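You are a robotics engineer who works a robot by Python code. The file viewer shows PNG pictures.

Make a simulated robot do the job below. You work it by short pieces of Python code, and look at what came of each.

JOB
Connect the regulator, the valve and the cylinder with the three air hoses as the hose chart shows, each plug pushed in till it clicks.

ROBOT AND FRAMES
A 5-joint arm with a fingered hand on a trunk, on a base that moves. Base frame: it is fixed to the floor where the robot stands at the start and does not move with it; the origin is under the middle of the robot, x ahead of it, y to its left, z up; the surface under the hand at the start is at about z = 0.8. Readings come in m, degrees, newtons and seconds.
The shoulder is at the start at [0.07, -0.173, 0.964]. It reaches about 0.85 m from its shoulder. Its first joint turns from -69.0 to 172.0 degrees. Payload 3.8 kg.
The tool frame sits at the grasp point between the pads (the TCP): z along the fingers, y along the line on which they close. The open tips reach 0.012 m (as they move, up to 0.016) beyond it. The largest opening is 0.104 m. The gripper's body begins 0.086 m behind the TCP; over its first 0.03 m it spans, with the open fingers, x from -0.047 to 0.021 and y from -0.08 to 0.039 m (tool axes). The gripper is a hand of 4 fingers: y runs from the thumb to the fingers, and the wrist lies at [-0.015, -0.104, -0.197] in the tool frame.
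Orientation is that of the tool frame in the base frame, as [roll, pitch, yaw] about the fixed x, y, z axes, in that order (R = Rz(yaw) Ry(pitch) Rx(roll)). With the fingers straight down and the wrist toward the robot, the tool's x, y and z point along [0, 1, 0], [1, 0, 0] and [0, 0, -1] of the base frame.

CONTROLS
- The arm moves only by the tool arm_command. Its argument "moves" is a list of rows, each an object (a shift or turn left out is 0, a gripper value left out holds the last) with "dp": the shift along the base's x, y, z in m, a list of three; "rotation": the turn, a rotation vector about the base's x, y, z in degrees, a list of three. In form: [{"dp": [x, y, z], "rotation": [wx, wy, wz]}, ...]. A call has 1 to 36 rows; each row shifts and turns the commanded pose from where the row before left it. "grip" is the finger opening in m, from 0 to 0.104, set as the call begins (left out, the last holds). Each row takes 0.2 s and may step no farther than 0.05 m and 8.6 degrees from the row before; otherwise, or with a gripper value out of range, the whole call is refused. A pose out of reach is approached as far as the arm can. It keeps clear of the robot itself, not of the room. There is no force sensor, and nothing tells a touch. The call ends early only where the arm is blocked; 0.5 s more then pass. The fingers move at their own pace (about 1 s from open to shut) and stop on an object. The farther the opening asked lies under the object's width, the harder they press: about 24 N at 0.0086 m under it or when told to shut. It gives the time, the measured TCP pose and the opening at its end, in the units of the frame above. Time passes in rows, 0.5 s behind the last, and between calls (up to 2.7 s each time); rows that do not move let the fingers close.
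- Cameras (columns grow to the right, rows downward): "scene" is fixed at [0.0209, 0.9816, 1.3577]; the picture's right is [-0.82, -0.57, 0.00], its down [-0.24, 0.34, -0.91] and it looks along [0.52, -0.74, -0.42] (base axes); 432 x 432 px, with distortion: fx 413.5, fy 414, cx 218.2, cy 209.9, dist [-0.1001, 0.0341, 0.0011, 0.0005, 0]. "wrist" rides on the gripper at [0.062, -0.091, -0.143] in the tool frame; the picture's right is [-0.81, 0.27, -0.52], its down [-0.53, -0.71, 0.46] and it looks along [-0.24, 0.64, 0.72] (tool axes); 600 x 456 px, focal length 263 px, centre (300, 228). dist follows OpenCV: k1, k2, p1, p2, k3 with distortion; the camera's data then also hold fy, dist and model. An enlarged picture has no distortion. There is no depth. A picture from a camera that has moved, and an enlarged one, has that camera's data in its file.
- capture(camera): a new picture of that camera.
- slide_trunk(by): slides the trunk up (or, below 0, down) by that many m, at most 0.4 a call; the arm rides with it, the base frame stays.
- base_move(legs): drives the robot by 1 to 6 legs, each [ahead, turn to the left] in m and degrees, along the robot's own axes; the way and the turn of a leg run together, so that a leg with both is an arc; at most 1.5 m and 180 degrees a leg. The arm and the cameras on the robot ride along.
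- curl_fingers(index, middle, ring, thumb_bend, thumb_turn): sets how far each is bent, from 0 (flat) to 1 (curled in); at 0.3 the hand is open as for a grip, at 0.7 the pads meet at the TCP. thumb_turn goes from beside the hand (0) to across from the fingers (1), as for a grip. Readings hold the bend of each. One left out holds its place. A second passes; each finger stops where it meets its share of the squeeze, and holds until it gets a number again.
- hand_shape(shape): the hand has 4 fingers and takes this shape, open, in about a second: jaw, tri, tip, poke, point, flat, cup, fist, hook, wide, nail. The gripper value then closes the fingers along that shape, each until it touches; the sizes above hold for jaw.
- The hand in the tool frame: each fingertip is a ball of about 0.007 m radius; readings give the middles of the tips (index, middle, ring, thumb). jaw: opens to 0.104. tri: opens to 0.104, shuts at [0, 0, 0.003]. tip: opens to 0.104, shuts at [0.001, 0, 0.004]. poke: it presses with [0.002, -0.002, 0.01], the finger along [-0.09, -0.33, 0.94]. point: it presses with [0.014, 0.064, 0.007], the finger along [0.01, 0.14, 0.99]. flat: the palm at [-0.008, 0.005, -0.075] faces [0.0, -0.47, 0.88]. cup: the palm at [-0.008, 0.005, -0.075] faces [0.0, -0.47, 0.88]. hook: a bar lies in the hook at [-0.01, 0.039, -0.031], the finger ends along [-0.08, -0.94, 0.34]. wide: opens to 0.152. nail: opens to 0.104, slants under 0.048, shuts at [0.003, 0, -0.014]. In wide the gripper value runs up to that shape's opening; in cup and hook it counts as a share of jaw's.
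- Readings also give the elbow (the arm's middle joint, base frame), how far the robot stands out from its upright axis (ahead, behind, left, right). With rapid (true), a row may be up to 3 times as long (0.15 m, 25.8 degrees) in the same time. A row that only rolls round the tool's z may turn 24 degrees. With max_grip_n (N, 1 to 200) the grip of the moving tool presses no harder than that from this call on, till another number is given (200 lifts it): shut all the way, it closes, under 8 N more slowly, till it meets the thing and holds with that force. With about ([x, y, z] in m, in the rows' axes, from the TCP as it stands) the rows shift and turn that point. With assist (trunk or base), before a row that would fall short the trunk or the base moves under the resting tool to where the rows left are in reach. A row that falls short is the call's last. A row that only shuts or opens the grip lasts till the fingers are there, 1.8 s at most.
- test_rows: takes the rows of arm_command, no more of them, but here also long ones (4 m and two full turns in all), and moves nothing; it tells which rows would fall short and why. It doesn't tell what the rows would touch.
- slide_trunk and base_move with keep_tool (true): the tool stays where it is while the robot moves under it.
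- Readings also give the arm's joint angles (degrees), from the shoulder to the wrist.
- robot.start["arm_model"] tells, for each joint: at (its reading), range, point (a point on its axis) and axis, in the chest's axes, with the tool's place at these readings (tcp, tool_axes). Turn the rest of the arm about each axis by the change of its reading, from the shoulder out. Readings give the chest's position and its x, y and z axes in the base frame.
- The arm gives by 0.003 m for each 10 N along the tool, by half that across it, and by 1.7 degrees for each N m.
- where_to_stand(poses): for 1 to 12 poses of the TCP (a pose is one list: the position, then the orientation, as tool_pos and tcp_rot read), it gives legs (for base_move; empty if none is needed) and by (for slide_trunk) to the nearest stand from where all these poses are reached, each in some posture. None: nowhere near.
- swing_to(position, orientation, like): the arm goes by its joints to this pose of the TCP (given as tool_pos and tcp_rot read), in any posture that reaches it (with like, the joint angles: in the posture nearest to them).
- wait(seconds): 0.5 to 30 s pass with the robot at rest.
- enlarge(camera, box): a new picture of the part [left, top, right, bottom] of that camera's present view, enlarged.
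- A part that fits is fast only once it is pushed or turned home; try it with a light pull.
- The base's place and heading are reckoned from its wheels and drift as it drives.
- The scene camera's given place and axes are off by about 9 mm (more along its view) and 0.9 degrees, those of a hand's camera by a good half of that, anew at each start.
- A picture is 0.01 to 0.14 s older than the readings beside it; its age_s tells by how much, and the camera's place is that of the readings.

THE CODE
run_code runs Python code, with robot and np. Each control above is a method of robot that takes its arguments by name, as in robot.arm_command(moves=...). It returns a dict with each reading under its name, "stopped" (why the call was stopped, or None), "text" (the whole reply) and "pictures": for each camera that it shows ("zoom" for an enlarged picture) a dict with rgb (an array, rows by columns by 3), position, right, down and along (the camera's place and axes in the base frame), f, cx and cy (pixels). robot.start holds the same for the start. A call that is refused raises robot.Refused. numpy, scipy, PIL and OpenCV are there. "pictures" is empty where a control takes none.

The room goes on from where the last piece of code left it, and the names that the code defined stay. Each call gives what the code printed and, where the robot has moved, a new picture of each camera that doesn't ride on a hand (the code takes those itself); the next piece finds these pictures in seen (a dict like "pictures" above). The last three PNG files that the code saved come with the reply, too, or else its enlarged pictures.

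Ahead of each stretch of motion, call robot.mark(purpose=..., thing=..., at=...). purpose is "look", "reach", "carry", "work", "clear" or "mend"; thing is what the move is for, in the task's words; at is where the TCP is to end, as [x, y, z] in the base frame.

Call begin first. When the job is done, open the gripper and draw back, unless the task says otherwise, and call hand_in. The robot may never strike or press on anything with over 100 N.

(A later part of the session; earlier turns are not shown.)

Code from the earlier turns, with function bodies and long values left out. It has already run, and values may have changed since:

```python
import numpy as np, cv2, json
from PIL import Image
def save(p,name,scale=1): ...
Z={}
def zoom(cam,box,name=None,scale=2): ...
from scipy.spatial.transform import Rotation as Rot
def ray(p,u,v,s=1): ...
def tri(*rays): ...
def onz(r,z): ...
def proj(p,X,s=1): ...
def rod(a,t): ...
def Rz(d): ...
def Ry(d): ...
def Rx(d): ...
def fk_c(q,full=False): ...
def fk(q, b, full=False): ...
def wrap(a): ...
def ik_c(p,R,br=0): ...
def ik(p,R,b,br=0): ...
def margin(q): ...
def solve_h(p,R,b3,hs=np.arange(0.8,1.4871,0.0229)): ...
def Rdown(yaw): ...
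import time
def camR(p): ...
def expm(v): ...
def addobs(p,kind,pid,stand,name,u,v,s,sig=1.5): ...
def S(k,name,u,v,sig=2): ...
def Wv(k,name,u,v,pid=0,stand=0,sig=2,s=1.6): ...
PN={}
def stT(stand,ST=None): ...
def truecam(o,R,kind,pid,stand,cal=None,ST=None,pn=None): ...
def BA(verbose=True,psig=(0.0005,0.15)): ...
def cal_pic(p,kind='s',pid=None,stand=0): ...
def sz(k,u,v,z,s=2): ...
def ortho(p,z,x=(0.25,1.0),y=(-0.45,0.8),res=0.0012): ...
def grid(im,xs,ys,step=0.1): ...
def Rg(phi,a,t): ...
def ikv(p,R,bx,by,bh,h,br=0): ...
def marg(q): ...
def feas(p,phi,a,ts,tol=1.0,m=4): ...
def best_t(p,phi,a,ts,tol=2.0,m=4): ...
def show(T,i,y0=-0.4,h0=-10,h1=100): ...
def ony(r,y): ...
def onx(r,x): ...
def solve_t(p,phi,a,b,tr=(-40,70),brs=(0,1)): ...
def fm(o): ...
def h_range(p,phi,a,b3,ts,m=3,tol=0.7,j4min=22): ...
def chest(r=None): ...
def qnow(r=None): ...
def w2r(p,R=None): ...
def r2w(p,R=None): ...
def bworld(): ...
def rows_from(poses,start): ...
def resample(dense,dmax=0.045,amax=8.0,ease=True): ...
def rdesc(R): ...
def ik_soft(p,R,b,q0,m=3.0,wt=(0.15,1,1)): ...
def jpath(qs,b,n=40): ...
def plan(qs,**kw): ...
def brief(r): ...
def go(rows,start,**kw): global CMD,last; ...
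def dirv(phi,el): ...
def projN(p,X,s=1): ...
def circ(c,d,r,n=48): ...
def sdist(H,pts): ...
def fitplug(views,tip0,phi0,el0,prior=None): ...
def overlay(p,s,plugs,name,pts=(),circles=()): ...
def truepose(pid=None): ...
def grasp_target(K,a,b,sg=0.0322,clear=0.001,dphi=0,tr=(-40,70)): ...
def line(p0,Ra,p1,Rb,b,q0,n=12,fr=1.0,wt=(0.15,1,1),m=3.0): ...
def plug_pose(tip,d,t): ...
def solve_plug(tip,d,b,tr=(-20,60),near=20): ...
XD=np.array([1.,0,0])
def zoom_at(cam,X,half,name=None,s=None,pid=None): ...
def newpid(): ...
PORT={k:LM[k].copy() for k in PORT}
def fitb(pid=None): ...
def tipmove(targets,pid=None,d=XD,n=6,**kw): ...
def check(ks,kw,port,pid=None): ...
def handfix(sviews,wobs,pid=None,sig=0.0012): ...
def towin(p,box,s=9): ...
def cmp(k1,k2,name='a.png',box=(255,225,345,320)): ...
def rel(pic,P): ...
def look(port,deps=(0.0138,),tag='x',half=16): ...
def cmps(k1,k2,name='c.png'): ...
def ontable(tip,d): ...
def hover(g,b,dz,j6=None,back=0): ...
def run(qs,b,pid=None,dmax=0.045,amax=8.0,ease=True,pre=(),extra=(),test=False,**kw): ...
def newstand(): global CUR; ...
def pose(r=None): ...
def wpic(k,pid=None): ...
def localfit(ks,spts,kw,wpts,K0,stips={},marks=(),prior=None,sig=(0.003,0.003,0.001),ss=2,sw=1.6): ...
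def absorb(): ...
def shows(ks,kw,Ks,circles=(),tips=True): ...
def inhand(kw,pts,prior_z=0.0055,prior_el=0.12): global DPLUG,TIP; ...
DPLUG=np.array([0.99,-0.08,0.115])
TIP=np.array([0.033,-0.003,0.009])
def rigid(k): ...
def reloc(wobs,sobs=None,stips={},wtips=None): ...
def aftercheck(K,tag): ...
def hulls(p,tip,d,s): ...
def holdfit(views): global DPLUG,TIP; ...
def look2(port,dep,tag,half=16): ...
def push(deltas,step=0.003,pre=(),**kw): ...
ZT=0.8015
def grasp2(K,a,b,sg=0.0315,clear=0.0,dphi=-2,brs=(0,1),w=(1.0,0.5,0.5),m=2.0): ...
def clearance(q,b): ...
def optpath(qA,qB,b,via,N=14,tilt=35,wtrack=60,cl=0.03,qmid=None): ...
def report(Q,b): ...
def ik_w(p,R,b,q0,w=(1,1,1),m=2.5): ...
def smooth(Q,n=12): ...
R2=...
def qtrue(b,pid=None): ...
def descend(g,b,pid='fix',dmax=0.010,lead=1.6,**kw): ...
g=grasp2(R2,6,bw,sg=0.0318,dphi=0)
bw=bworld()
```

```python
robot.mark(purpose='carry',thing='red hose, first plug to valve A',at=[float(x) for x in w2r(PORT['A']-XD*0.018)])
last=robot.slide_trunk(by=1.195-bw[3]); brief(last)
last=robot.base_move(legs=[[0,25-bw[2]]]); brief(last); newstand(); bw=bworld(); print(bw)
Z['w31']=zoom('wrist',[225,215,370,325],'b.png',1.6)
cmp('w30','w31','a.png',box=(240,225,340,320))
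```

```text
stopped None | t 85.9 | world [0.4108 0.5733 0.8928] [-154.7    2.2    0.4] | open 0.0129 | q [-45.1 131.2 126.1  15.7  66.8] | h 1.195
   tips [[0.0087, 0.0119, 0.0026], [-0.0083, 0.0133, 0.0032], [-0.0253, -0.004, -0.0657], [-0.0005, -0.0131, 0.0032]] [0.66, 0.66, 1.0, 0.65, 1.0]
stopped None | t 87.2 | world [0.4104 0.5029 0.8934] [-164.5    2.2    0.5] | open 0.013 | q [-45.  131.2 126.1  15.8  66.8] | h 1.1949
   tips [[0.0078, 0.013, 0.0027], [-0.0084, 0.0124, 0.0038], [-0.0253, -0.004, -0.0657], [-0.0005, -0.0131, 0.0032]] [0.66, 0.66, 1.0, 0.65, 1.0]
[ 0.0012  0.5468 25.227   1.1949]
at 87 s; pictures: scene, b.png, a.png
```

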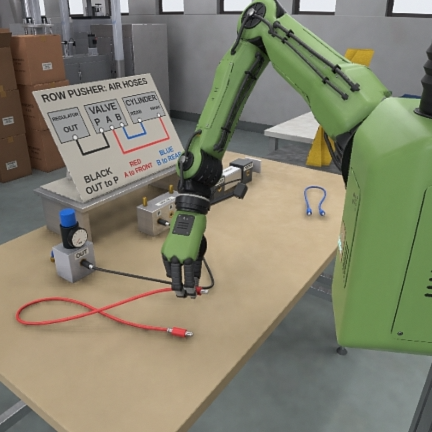

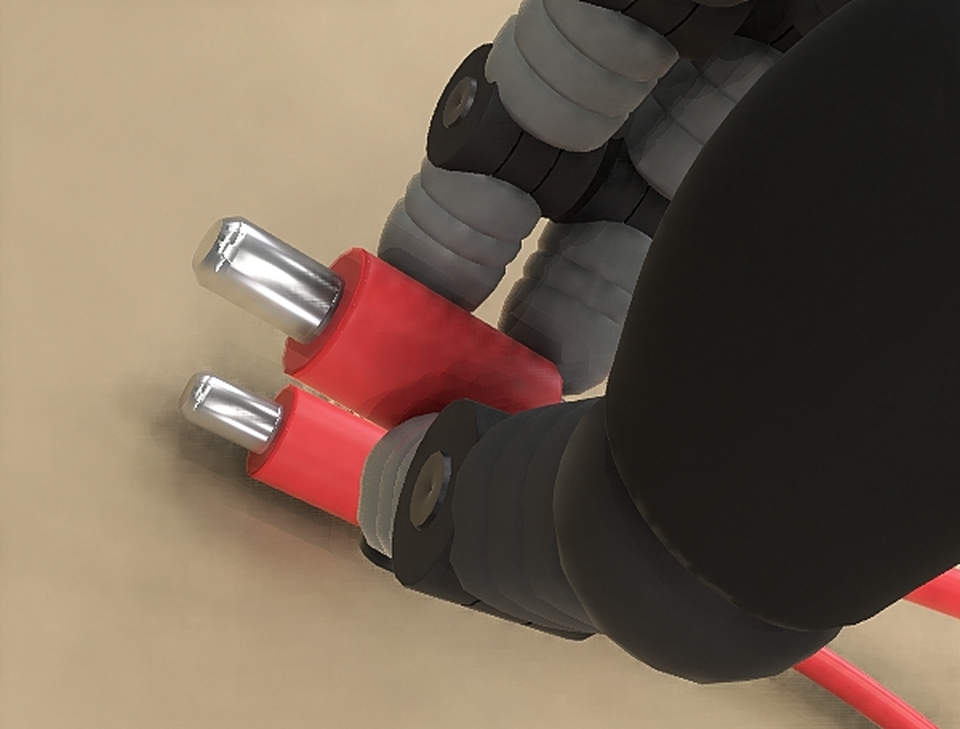

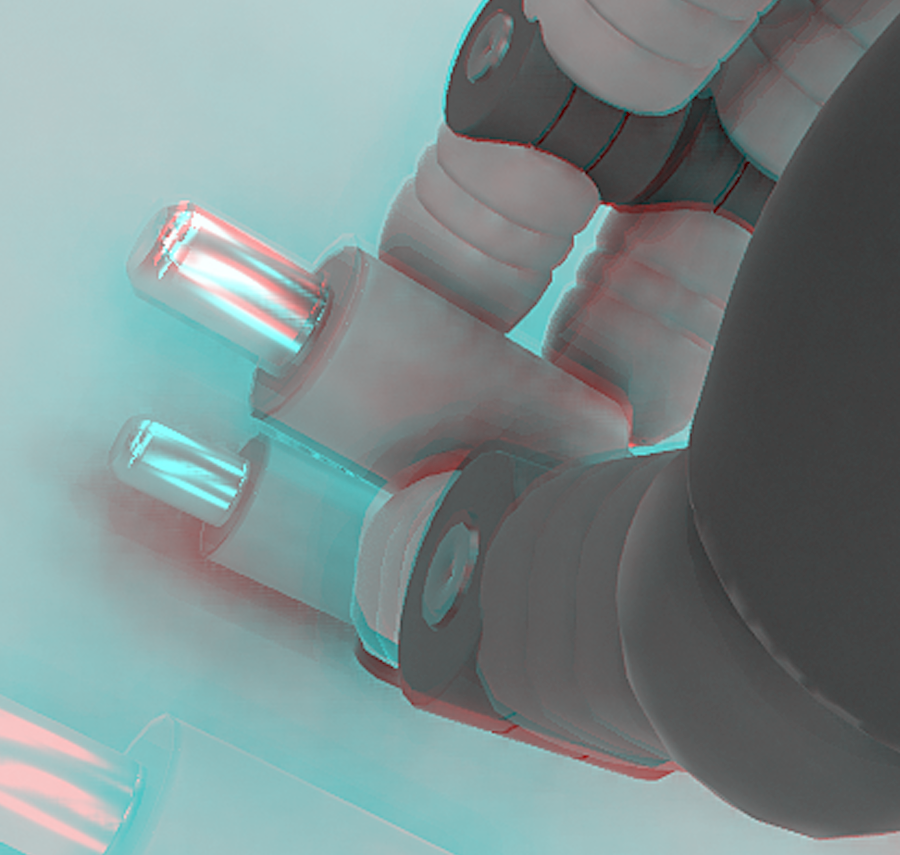

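```python
K=inhand('w31',dict(body=[(362,248),(420,282),(555,358),(285,372),(330,396),(385,425),(563,388)],front=[(331,268),(283,352),(366,275),(352,315),(322,358)],nip=[(248,219),(328,266),(202,287),(282,334),(200,244)]),0.0025,-0.02)
q0=qtrue(bw); o=solve_plug(PORT['A']-XD*0.035,XD,bw,tr=(-40,60),near=0); print(o); qe=o[1]
qn=ik_soft(*plug_pose(PORT['A']+[-0.06,0.0,0.028],dirv(12,0),-2),bw,qe)
t=time.time(); Q=optpath(q0,qn,bw,[[0.49,0.47,0.94],[0.57,0.33,0.94]],N=10,tilt=25); print(time.time()-t); report(Q+[qe],bw)
```

```text
tip [0.3805 0.4902 0.8951] phi,el [-159.2874    6.4025] sd [0.15 0.71 1.09 0.97 1.18] rms mm 0.19
TIP [ 0.0322 -0.0041 -0.0004] D [ 0.9932 -0.0903 -0.073 ] s33 [-0.0005 -0.0012  0.002 ]
(1.8289929453249472, array([  33.0198,   43.2249,   64.2115, -111.3259,   90.0631]))
13.154184579849243
[-45. 131. 125.  18.  67.] [0.41  0.503 0.893] [-164.    3.    0.] elbow [0.41 0.27 1.33] clear 0.079
[-41. 122. 131.  -4.  69.] [0.451 0.513 0.902] [178.  -9.  -3.] elbow [0.39 0.22 1.31] clear 0.087
[-37. 112. 137. -24.  72.] [0.487 0.505 0.917] [158. -16.  -9.] elbow [0.36 0.18 1.28] clear 0.1
[-34. 102. 140. -43.  75.] [0.514 0.477 0.927] [137. -17. -15.] elbow [0.34 0.15 1.24] clear 0.107
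[-32.  92. 141. -58.  78.] [0.536 0.435 0.931] [117. -16. -20.] elbow [0.31 0.13 1.19] clear 0.11
[-28.  82. 141. -72.  80.] [0.548 0.396 0.934] [ 98. -12. -23.] elbow [0.29 0.12 1.14] clear 0.112
[-22.  74. 139. -83.  82.] [0.56  0.359 0.937] [ 82.  -7. -26.] elbow [0.27 0.12 1.1 ] clear 0.114
[-15.  67. 135. -92.  84.] [0.574 0.323 0.937] [ 67.  -2. -26.] elbow [0.26 0.14 1.06] clear 0.114
[  -8.   61.  128. -100.   85.] [0.591 0.29  0.93 ] [ 52.   1. -24.] elbow [0.27 0.16 1.03] clear 0.108
[   0.   56.  117. -105.   86.] [0.607 0.256 0.915] [ 38.   3. -20.] elbow [0.28 0.18 1.  ] clear 0.094
[   9.   52.  104. -109.   86.] [0.621 0.224 0.893] [ 23.   2. -14.] elbow [0.31 0.21 0.99] clear 0.074
[  17.   49.   88. -112.   87.] [0.629 0.196 0.871] [10. -1. -9.] elbow [0.33 0.23 0.99] clear 0.054
[  33.   43.   64. -111.   90.] [0.653 0.202 0.843] [-5. -4.  2.] elbow [0.38 0.28 1.  ] clear 0.028
at 87 s; pictures: none, as the robot has not moved
```

```python
r=run(smooth(Q+[qe]),bw,None,dmax=0.025,amax=7)
Z['s32']=zoom_at('scene',PORT['A']-XD*0.04,24,'a.png')
Z['w32']=zoom_at('wrist',PORT['A']-XD*0.05,34,'b.png')
Z['w32f']=zoom('wrist',[0,60,340,330],'c.png',1.6)
```

```text
32 rows: every row is in reach
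stopped None | t 94.5 | world [0.6525 0.203  0.8431] [-5.1 -4.4  1.9] | open 0.0106 | q [  32.9   43.1   64.7 -111.8   90.2] | h 1.1946
   tips [[0.0093, 0.0113, 0.0033], [-0.0092, 0.0119, 0.0045], [-0.0252, -0.0066, -0.0552], [-0.0005, -0.0131, 0.0032]] [0.67, 0.66, 0.95, 0.66, 1.0]
   meas-cmd [-0.3931  0.7481 -0.1288] [ 0.1082  0.0586 -0.0545]
at 95 s; pictures: scene, a.png, b.png, c.png
```

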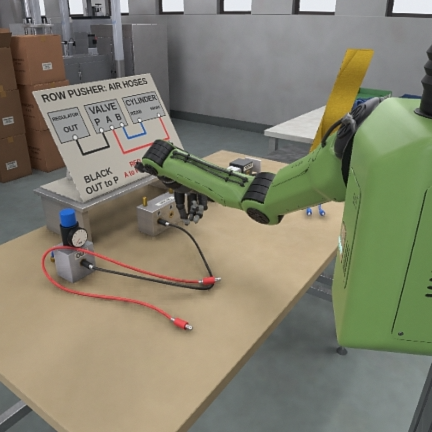

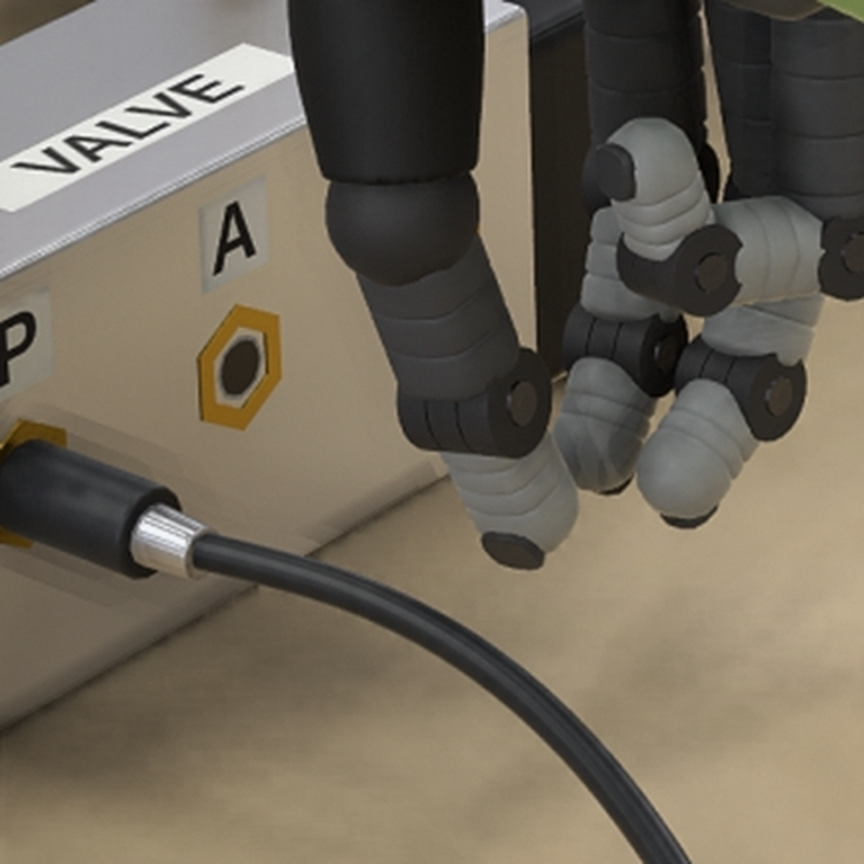

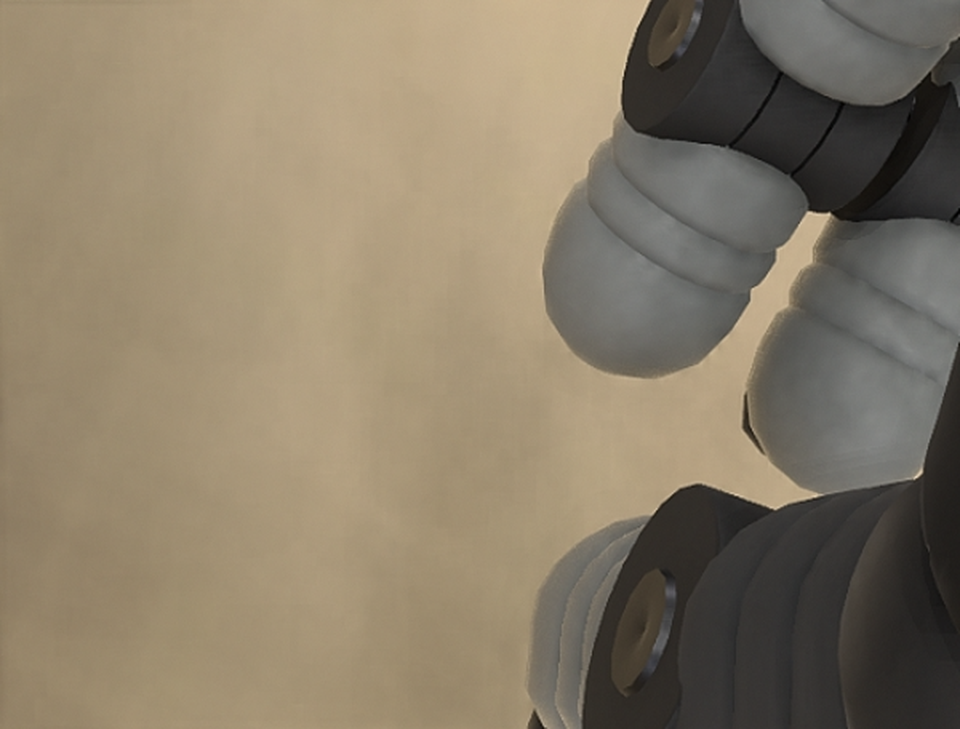

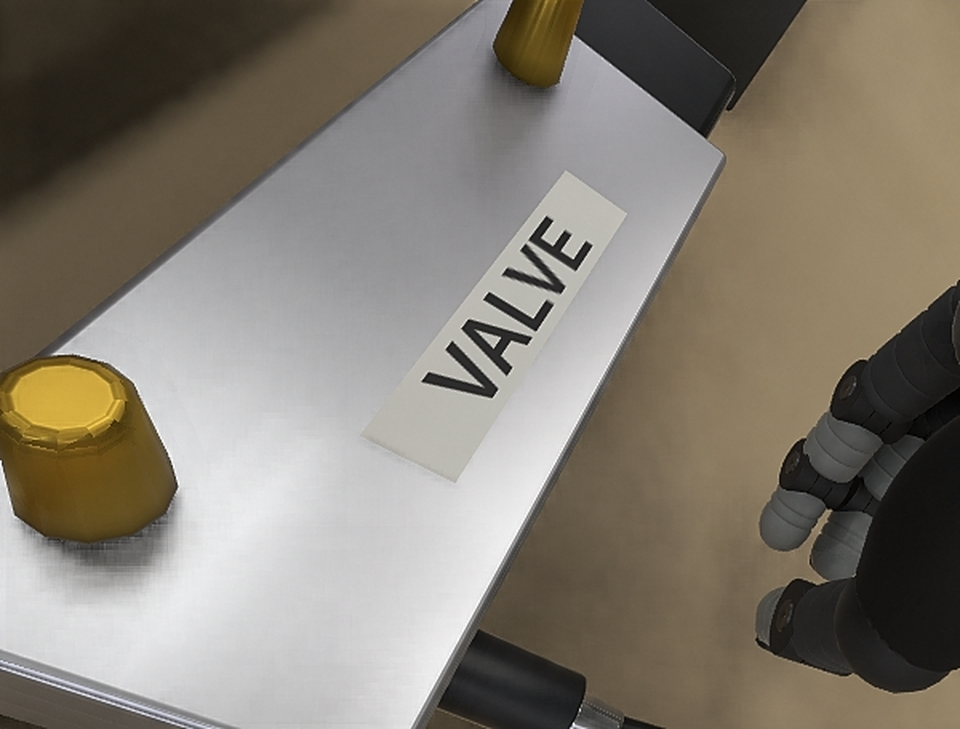

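```python
Z['m1']=zoom('scene',[30,200,240,360],'a.png',2.2)
Z['m2']=zoom('scene',[34,215,114,295],'b.png',2)
Z['m3']=zoom('scene',[170,255,230,315],'c.png',2)
Z['m1w']=robot.capture(camera='wrist')['pictures']['wrist']
```

```text
at 95 s; pictures: a.png, b.png, c.png
```

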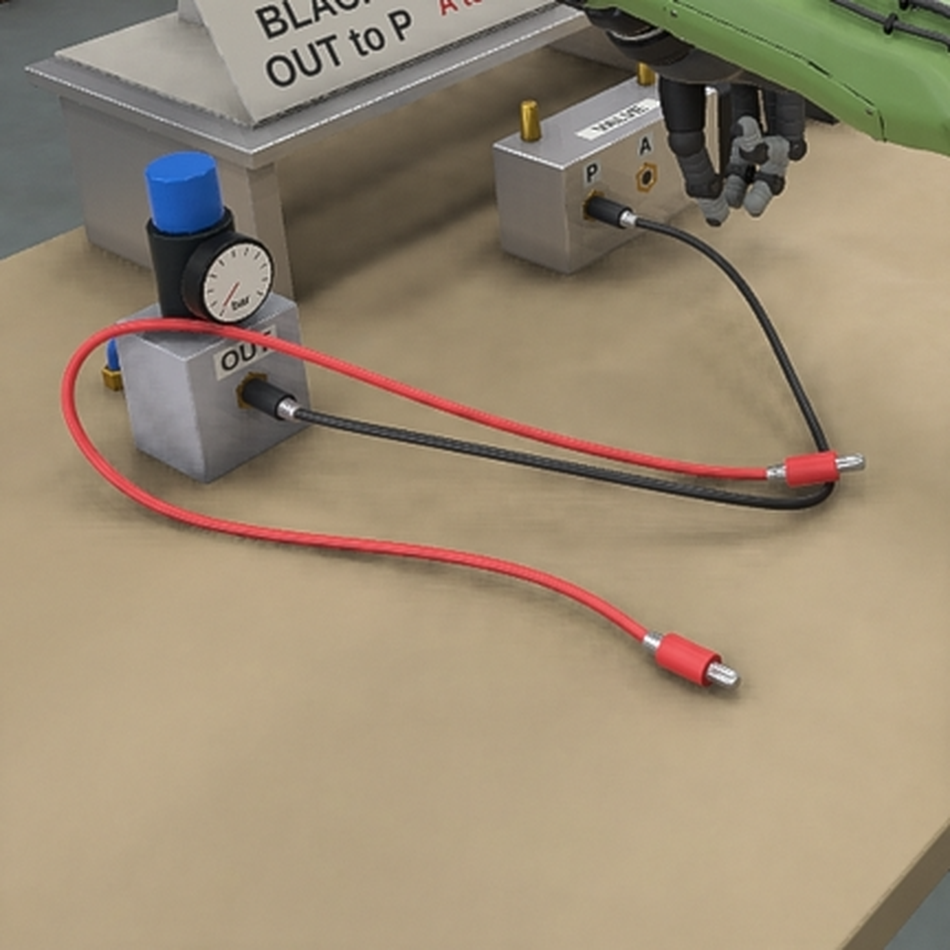

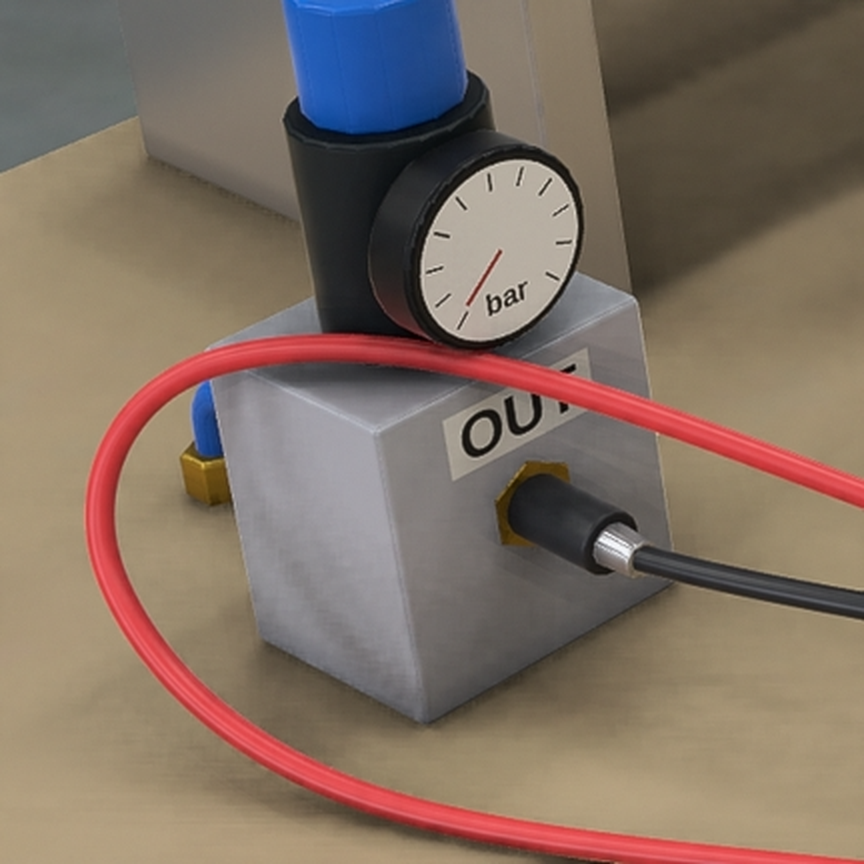

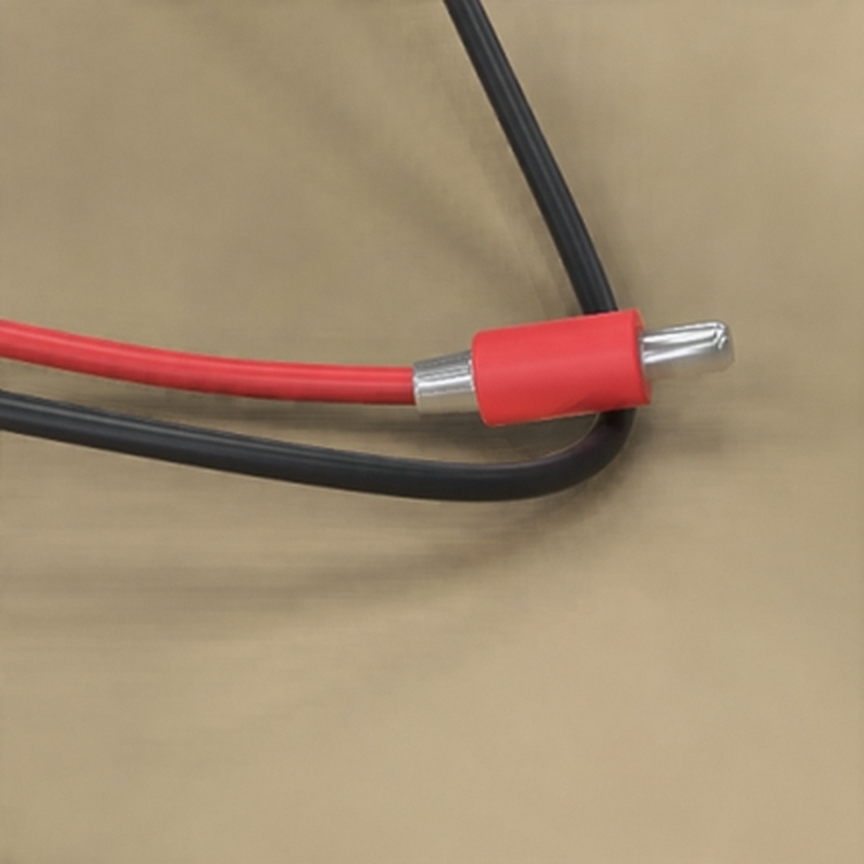

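```python
save(Z['m1w'],'a.png',1.5)
Z['m4']=zoom('scene',[156,298,206,348],'b.png',2)
Image.fromarray(grid(*ortho(cal_pic(robot.capture(camera='scene')['pictures']['scene']),ZT+0.004))).save('c.png')
```

```text
at 95 s; pictures: a.png, b.png, c.png
```

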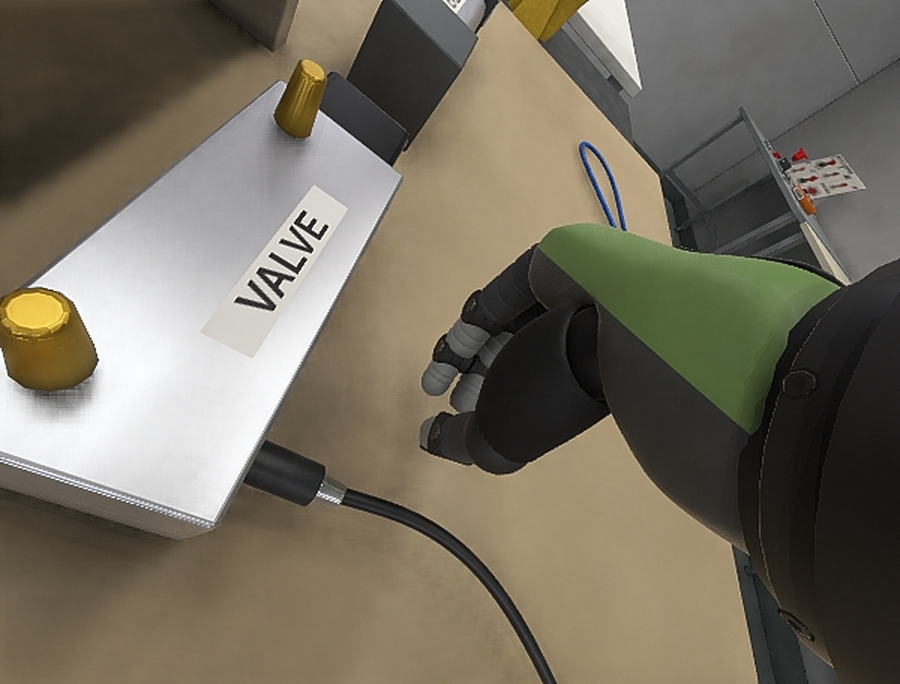

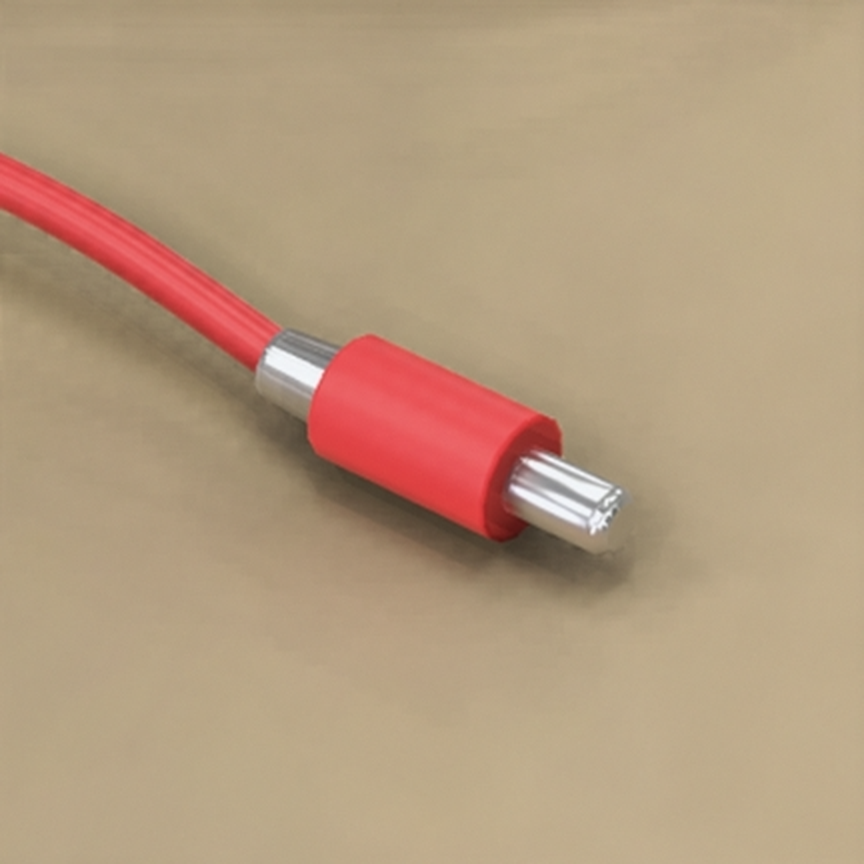

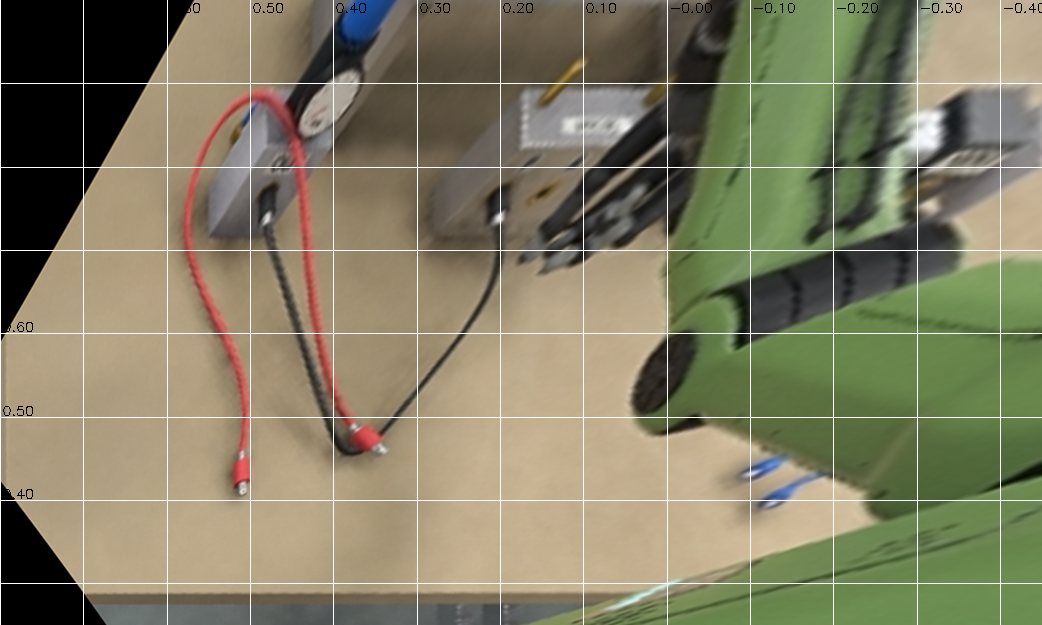

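```python
from scipy.interpolate import splprep,splev
TR=dict(red=[(219,461),(200,432),(182,400),(172,365),(168,320),(165,280),(157,245),(140,218),(112,207),(90,216),(79,245),(82,290),(94,335),(115,380),(140,415),(165,448),(188,476)],
black=[(447,413),(425,436),(400,452),(360,467),(320,483),(290,501),(271,527),(274,548),(295,557),(325,547),(365,522),(400,497),(435,468),(467,442)],
blue=[(778,461),(810,442),(850,418),(890,402),(918,403),(932,420),(920,445),(895,462),(860,470),(820,476),(792,490)])
PH=dict(red=(-152.5,-152),black=(-50,-53),blue=(115,128))
def crossm(v):
    z=np.zeros(v.shape[:-1]); return np.stack([np.stack([z,-v[...,2],v[...,1]],-1),np.stack([v[...,2],z,-v[...,0]],-1),np.stack([-v[...,1],v[...,0],z],-1)],-2)
SB=[(np.array(a),np.array(b)) for a,b in [((0.72,0.478,0.7),(0.778,0.547,0.876)),((0.72,0.492,0.7),(0.768,0.532,0.963)),((0.72,0.08,0.7),(0.78,0.278,0.876)),((0.72,-0.25,0.7),(0.78,0.0,0.876)),((0.81,-0.04,0.7),(1.05,0.42,0.93))]]
def segseg(A,B,C,D):
    u=(B-A)[:,None];v=(D-C)[None];w=A[:,None]-C[None]; a=(u*u).sum(-1);b=(u*v).sum(-1);c=(v*v).sum(-1);d=(u*w).sum(-1);e=(v*w).sum(-1)
    s=np.clip((b*e-c*d)/(a*c-b*b+1e-14),0,1); t=np.clip((b*s+e)/c,0,1); s=np.clip((b*t-d)/a,0,1)
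    return s,t,w+s[...,None]*u-t[...,None]*v
class Rod:
    """bodies 0..n+1: plug, n hose links, plug; body x axis runs from end 1 to end 2. Units: hose weight 1 per m"""
    def __init__(s,name,EI=0.01,GJ=0.7,mp=0.35,mu=0.6,l=0.028):
        P=np.array([[1.0-r*0.0012,0.8-c*0.0012] for c,r in TR[name]]); tck,_=splprep(P.T,s=len(P)*1e-6); X=np.array(splev(np.linspace(0,1,600),tck)).T
        a=np.r_[0,np.cumsum(np.linalg.norm(np.diff(X,axis=0),axis=1))]; n=int(round(a[-1]/l)); X=np.array([np.interp(np.linspace(0,a[-1],n+1),a,X[:,k]) for k in (0,1)]).T
        h=np.r_[PH[name][0]+180,np.degrees(np.arctan2(*np.diff(X,axis=0).T[::-1])),PH[name][1]]
        s.L=np.r_[0.049,np.linalg.norm(np.diff(X,axis=0),axis=1),0.049]; s.R=np.array([Rz(x) for x in h]); s.rest=s.R[:-1].transpose(0,2,1)@s.R[1:]
        s.x0=np.r_[X[0],ZT+0.0073]-s.R[0][:,0]*0.049; s.n=n+2; l=s.L[1]; s.K=np.tile(np.array([GJ,1,1])*EI/l,(n+1,1)); s.K[[0,-1]]*=2
        s.m=np.r_[mp*.3,mp*.7+l/2,np.full(n-1,l),mp*.7+l/2,mp*.3]; s.rad=np.r_[0.0073,0.0073,np.full(n-1,0.003),0.0073,0.0073]; s.mu=mu; s.hold={}; s.obs=None; s.len=a[-1]; s.N=None
    def nodes(s,x0=None,R=None):
        x0=s.x0 if x0 is None else x0; R=s.R if R is None else R
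        return x0+np.vstack([np.zeros(3),np.cumsum(R[:,:,0]*s.L[:,None],0)])
    def plug(s,e):
        X=s.nodes(); return (X[0],s.R[0]@np.diag([-1.,-1,1])) if e==0 else (X[-1],s.R[-1].copy())
    def terms(s,x0,R,Xp,jac):
        X=s.nodes(x0,R); n=s.n; nd=3+3*n; kc=3000.
        th=Rot.from_matrix(s.rest.transpose(0,2,1)@R[:-1].transpose(0,2,1)@R[1:]).as_rotvec(); E=0.5*(s.K*th*th).sum()+s.m@X[:,2]
        C=[] # weights over nodes, normal, penetration
        pen=ZT+s.rad-X[:,2]; on=(X[:,0]>0.288)&(X[:,1]<0.785)&(pen<0.02)
        for i in np.where((pen>0)&on)[0]: w=np.zeros(n+1);w[i]=1;C.append((w,np.array([0,0,1.]),pen[i]))
        for lo,hi in SB:
            for f in (0,0.5):
                Y=X[:-1]*(1-f)+X[1:]*f; q=np.maximum(lo-Y,Y-hi); dd=np.linalg.norm(np.maximum(q,0),axis=1)+np.minimum(q.max(1),0)
                for i in np.where(dd<0.005)[0]:
                    if (i<=1 and 0 in s.hold) or (i>=n-2 and 1 in s.hold): continue
                    v=np.maximum(q[i],0) if dd[i]>0 else np.eye(3)[q[i].argmax()]; v=v*np.sign(Y[i]-(lo+hi)/2); w=np.zeros(n+1);w[i]=1-f;w[i+1]=f;C.append((w,v/np.linalg.norm(v),0.005-dd[i]))
        a,b,v=segseg(X[:-1],X[1:],X[:-1],X[1:]); dd=np.linalg.norm(v,axis=-1)
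        for i,j in zip(*np.where((dd<0.008)&(np.arange(n)[None]-np.arange(n)[:,None]>2))):
            w=np.zeros(n+1);w[i]+=1-a[i,j];w[i+1]+=a[i,j];w[j]-=1-b[i,j];w[j+1]-=b[i,j];C.append((w,v[i,j]/(dd[i,j]+1e-9),0.008-dd[i,j]))
        if s.obs is not None:
            a,b,v=segseg(X[:-1],X[1:],s.obs[0],s.obs[1]); dd=np.linalg.norm(v,axis=-1)
            for i,j in zip(*np.where(dd<0.008)): w=np.zeros(n+1);w[i]=1-a[i,j];w[i+1]=a[i,j];C.append((w,v[i,j]/(dd[i,j]+1e-9),0.008-dd[i,j]))
        E+=0.5*kc*sum(c[2]**2 for c in C); D=X-Xp; u=np.sqrt((D[:,:2]**2).sum(1)+2e-4**2); E+=s.mu*(s.N*u).sum()+0.5*s.visc*(D*D).sum()
        H_=[]
        for e,(tip,Rp) in s.hold.items():
            i,k=(0,0) if e==0 else (n,n-1); Rt=Rp@np.diag([-1.,-1,1]) if e==0 else Rp; er=Rot.from_matrix(R[k]@Rt.T).as_rotvec(); ep=X[i]-tip; E+=0.5*2e4*ep@ep+0.5*20*er@er; H_.append((i,k,ep,er))
        if not jac: return E
        J=np.zeros((n+1,3,nd)); J[:,:,:3]=np.eye(3); S_=-crossm(R[:,:,0]*s.L[:,None])
        for k in range(n): J[k+1:,:,3+3*k:6+3*k]=S_[k]
        F=np.zeros((n+1,3)); F[:,2]=s.m; F[:,:2]+=(s.mu*s.N/u)[:,None]*D[:,:2]; F+=s.visc*D; Wn=np.full((n+1,3),s.visc); Wn[:,:2]+=(s.mu*s.N/u)[:,None]
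        H=np.zeros((nd,nd)); g=np.zeros(nd); Nn=np.zeros(n+1)
        for i,k,ep,er in H_: F[i]+=2e4*ep; Wn[i]+=2e4; g[3+3*k:6+3*k]+=20*er; H[3+3*k:6+3*k,3+3*k:6+3*k]+=20*np.eye(3)
        for w,v,p_ in C:
            F-=kc*p_*w[:,None]*v; row=np.einsum('i,j,ijk->k',w,v,J); H+=kc*np.outer(row,row)
            if w.min()>=0: Nn+=kc*p_*w*max(v[2],0)
        Jf=J.reshape(-1,nd); g+=Jf.T@F.ravel(); H+=Jf.T@(Wn.reshape(-1,1)*Jf)
        for k in range(n-1):
            A=(np.eye(3)+0.5*crossm(th[k]))@R[k+1].T; M=A.T@(s.K[k]*th[k]); Hh=A.T@(s.K[k][:,None]*A); a=slice(3+3*k,6+3*k); b=slice(6+3*k,9+3*k)
            g[b]+=M; g[a]-=M; H[a,a]+=Hh;H[b,b]+=Hh;H[a,b]-=Hh;H[b,a]-=Hh
        s.th=th; s.Nn=Nn; return E,g,H
    def step(s,it=14,visc=0.5):
        s.visc=visc; Xp=s.nodes()
        if s.N is None: s.N=s.m.copy()
        for k in range(it):
            E,g,H=s.terms(s.x0,s.R,Xp,True)
            if k in (3,7): s.N=0.5*s.N+0.5*s.Nn; E,g,H=s.terms(s.x0,s.R,Xp,True)
            d=-np.linalg.solve(H+1e-4*np.eye(len(g)),g); al=min(1,0.15/(np.abs(d[3:]).max()+1e-9),0.004/(np.abs(s.nodes(s.x0+d[:3],Rot.from_rotvec(d[3:].reshape(-1,3)).as_matrix()@s.R)-s.nodes()).max()+1e-9))
            for _ in range(6):
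                x0=s.x0+al*d[:3]; R=Rot.from_rotvec(al*d[3:].reshape(-1,3)).as_matrix()@s.R
                if s.terms(x0,R,Xp,False)<E: s.x0,s.R=x0,R; break
                al*=0.4
        s.N=0.5*s.N+0.5*s.Nn
    def moment(s,e):
        k=0 if e==0 else -1; return s.K[k]*s.th[k]
    def follow(s,e,poses,ds=0.006,da=3.,log=None):
        out=[]
        for tip,Rp in poses:
            t0,Ra=s.hold.get(e) or s.plug(e); rv=Rot.from_matrix(Rp@Ra.T).as_rotvec(); n=max(1,int(np.ceil(max(np.linalg.norm(tip-t0)/ds,np.degrees(np.linalg.norm(rv))/da))))
            for f in np.arange(1,n+1)/n: s.hold[e]=(t0+(tip-t0)*f,expm(rv*f)@Ra); s.step()
            out.append(s.moment(e))
            if log is not None: log.append(s.nodes())
        return np.array(out)
import copy
def drawrods(Xs,name,pic=None,s=2,cols=None):
    pic=pic or cal_pic(robot.capture(camera='scene')['pictures']['scene']); im=np.array(Image.fromarray(pic['rgb']).resize((pic['rgb'].shape[1]*s,pic['rgb'].shape[0]*s),Image.LANCZOS))
    for i,X in enumerate(Xs): cv2.polylines(im,[np.array([proj(pic,x,s) for x in X]).astype(np.int32)],False,(cols or [(0,255,0),(0,255,255),(255,0,255),(255,255,0),(255,255,255)])[i%5],1,cv2.LINE_AA)
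    Image.fromarray(im).save(name)
BL={}
t=time.time()
for EI in (0.003,0.012):
    b=Rod('black',EI=EI); b.step(); print(b.len)
    P0=b.plug(0)[0]; M1=b.follow(0,[(P0+[0,0,0.035],Rz(-50)),(PORT['OUT']+[-0.085,-0.07,0.02],Rz(-8)@Rx(20)),(PORT['OUT']+XD*0.0135,Rx(25))]); tp,Rp=b.plug(1); print('free plug',tp,rdesc(Rp))
    Rl=Rz(-rdesc(Rp)[0])@Rp
    M2=b.follow(1,[(tp+[0.01,0,0.03],Rp),(PORT['P']+[-0.115,-0.012,0.02],Rz(-25)@Rx(16)@Rl),(PORT['P']-XD*0.047,Rx(20)@Rl),(PORT['P']+XD*0.0135,Rx(0)@Rl)])
    print(EI,'moments/EI',M1/EI,M2/EI); BL[EI]=b
print(time.time()-t)
drawrods([b.nodes() for b in BL.values()],'a.png')
```

```text
0.5623622585043697
free plug [0.4795 0.197  0.8088] (np.float64(-77.72373358603524), np.float64(0.16411066144642378), np.float64(-5.791950615268954))
0.003 moments/EI [[ 1.0978  4.8377 -0.0974]
 [ 1.9454  4.4994  5.2296]
 [ 1.808   2.888   5.4573]] [[-0.3424  4.2238  0.746 ]
 [ 0.3496  8.4385  6.3035]
 [ 0.5652  8.8325  8.9567]
 [-0.1495  5.3335  8.6636]]
0.5623622585043697
free plug [0.4857 0.2261 0.8088] (np.float64(-81.94799973663824), np.float64(0.15226174432675302), np.float64(-21.332413578288456))
0.012 moments/EI [[0.5517 2.7867 0.1092]
 [0.7934 2.377  3.1776]
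 [0.7512 1.2886 2.8195]] [[-0.2395  2.037  -1.2107]
 [ 0.4947  7.965   4.3976]
 [ 0.6716  8.9498  6.6424]
 [ 0.0004  5.6331  7.4166]]
28.47100019454956
at 95 s; pictures: a.png
```

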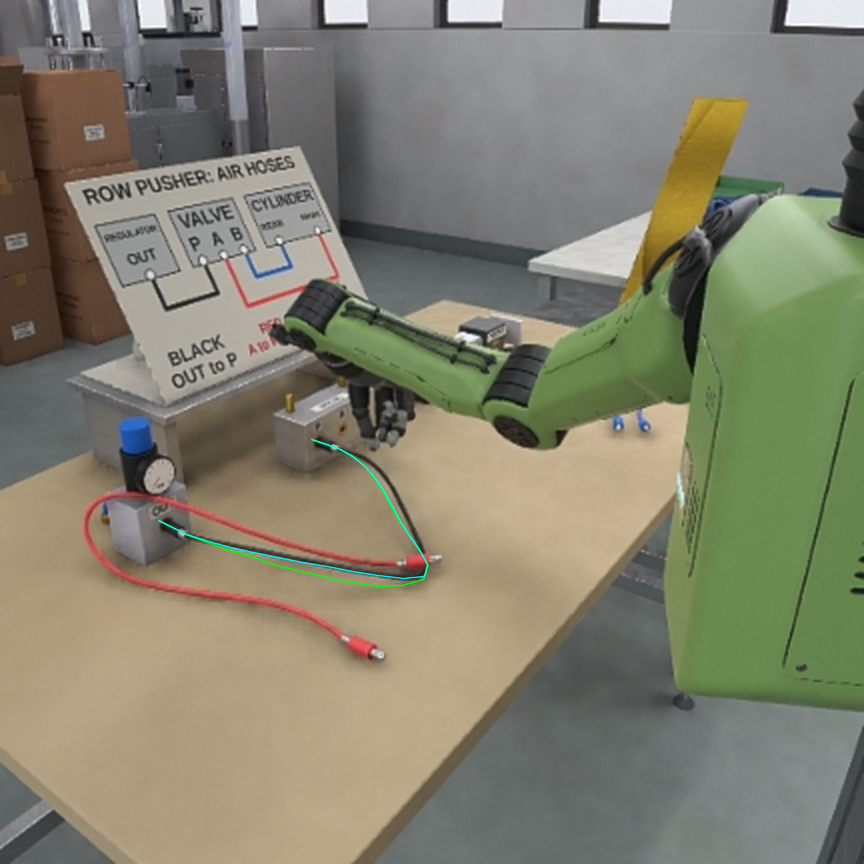

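```python
EI=0.009; XB=BL[0.012].nodes(); BOBS=(XB[:-1].copy(),XB[1:].copy())
def plugframe(p,R):
    x=R@DPLUG; y=-R[:,1]; y=y-x*(x@y); y/=np.linalg.norm(y); return p+R@TIP,np.array([x,y,np.cross(x,y)]).T
red=Rod('red',EI=EI); red.obs=BOBS; red.step(); red0=copy.deepcopy(red); print(red.len,red.plug(1)[0])
path=[(R2[0]+[0,0,0.083],Rz(-152)@Ry(-4))]+[plugframe(*fk(q,bw)) for q in Q+[qe]]
t=time.time(); SN=[]
for ps_ in path:
    M=red.follow(1,[ps_]); SN.append(copy.deepcopy(red)); print(ps_[0].round(3),np.round(rdesc(ps_[1])),(M[0]/EI).round(1),'free',red.plug(0)[0].round(3),round(rdesc(red.plug(0)[1])[0]))
print(time.time()-t)
drawrods([SN[i].nodes() for i in (1,4,6,8,10)],'a.png')
```

```text
0.7316172183878307 [0.3856 0.5512 0.809 ]
[0.383 0.56  0.893] [-152.    4.   -0.] [-0.6  3.9  1.3] free [0.403 0.514 0.81 ] -152
[0.381 0.49  0.896] [-159.    7.    0.] [-0.6  3.  -1.9] free [0.397 0.517 0.81 ] -160
[0.419 0.51  0.898] [-176.   -5.    2.] [-0.4  5.  -7.1] free [0.398 0.515 0.809] -157
[0.456 0.512 0.908] [164. -12.   7.] [ 1.3  4.9 -9.3] free [0.403 0.517 0.809] -158
[0.489 0.494 0.916] [144. -15.  13.] [ 3.4  6.6 -8.5] free [0.406 0.518 0.809] -173
[0.519 0.461 0.921] [123. -13.  18.] [  2.   10.2 -12.4] free [0.406 0.517 0.809] -174
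[0.54  0.426 0.926] [105. -10.  23.] [  0.3  15.  -22.5] free [0.405 0.517 0.809] -176
[0.56  0.391 0.932] [88. -5. 25.] [ -1.1  19.2 -24.8] free [0.402 0.518 0.809] 174
[0.583 0.355 0.934] [73. -1. 26.] [-1.1 18.5 -7.1] free [0.397 0.524 0.811] 162
[0.607 0.318 0.93 ] [59.  3. 24.] [ 0.3 18.4 -1.8] free [0.392 0.523 0.809] 158
[0.63  0.279 0.915] [44.  5. 20.] [-1.1 19.3 -0.5] free [0.393 0.523 0.809] 157
[0.649 0.24  0.894] [29.  5. 15.] [-3.6 22.1  4.5] free [0.393 0.522 0.809] 156
[0.66  0.205 0.87 ] [15.  3.  9.] [-4.5 13.6 16.1] free [0.395 0.522 0.809] 155
[0.685 0.204 0.841] [ 0.  0. -2.] [ 0.3  1.4 15. ] free [0.403 0.519 0.809] 147
13.973288536071777
at 95 s; pictures: a.png
```

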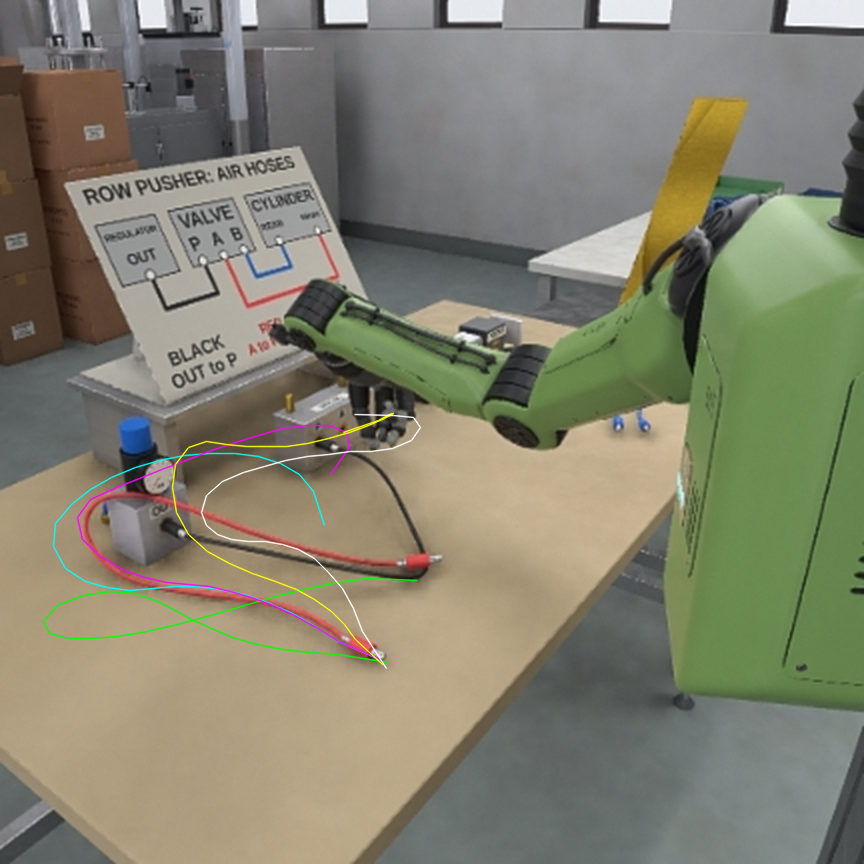

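```python
import inspect
zoom('scene',[60,120,380,400],'a.png',2)
r=robot.capture(camera='wrist'); 
from PIL import Image
Image.fromarray(r['pictures']['wrist']['rgb']).resize((1200,912)).save('b.png')
print(last['text'])
```

```text
time_s: 94.5
tool_pos: [0.6634, 0.1929, 0.8432]
tcp_rot: [-178.0, 4.4, -5.4]
opening: 0.0106
shape: tri
bend: [0.67, 0.66, 0.95, 0.66, 1.0]
fingertips: [[0.0093, 0.0113, 0.0033], [-0.0092, 0.0119, 0.0045], [-0.0252, -0.0066, -0.0552], [-0.0005, -0.0131, 0.0032]]
joint angles: [32.9, 43.1, 0.0, 64.7, 0.0, -111.8, 90.2]
elbow: [0.3922, 0.2732, 1.0017]
joints allow a turn about the tool's z of: [0.0, 0.0]
trunk travel left (down, up): [-0.647, 0.293]
robot x, y, heading: [0.0154, 0.5414, 24.9]
stands out: [0.579, 0.272, 0.309, 0.636]
chest position: [0.014, 0.539, 1.1946]
chest axes: [[0.9075, 0.4201, 0.0], [-0.4201, 0.9075, 0.0003], [0.0001, -0.0002, 1.0]]
at 95 s; pictures: a.png, b.png
```

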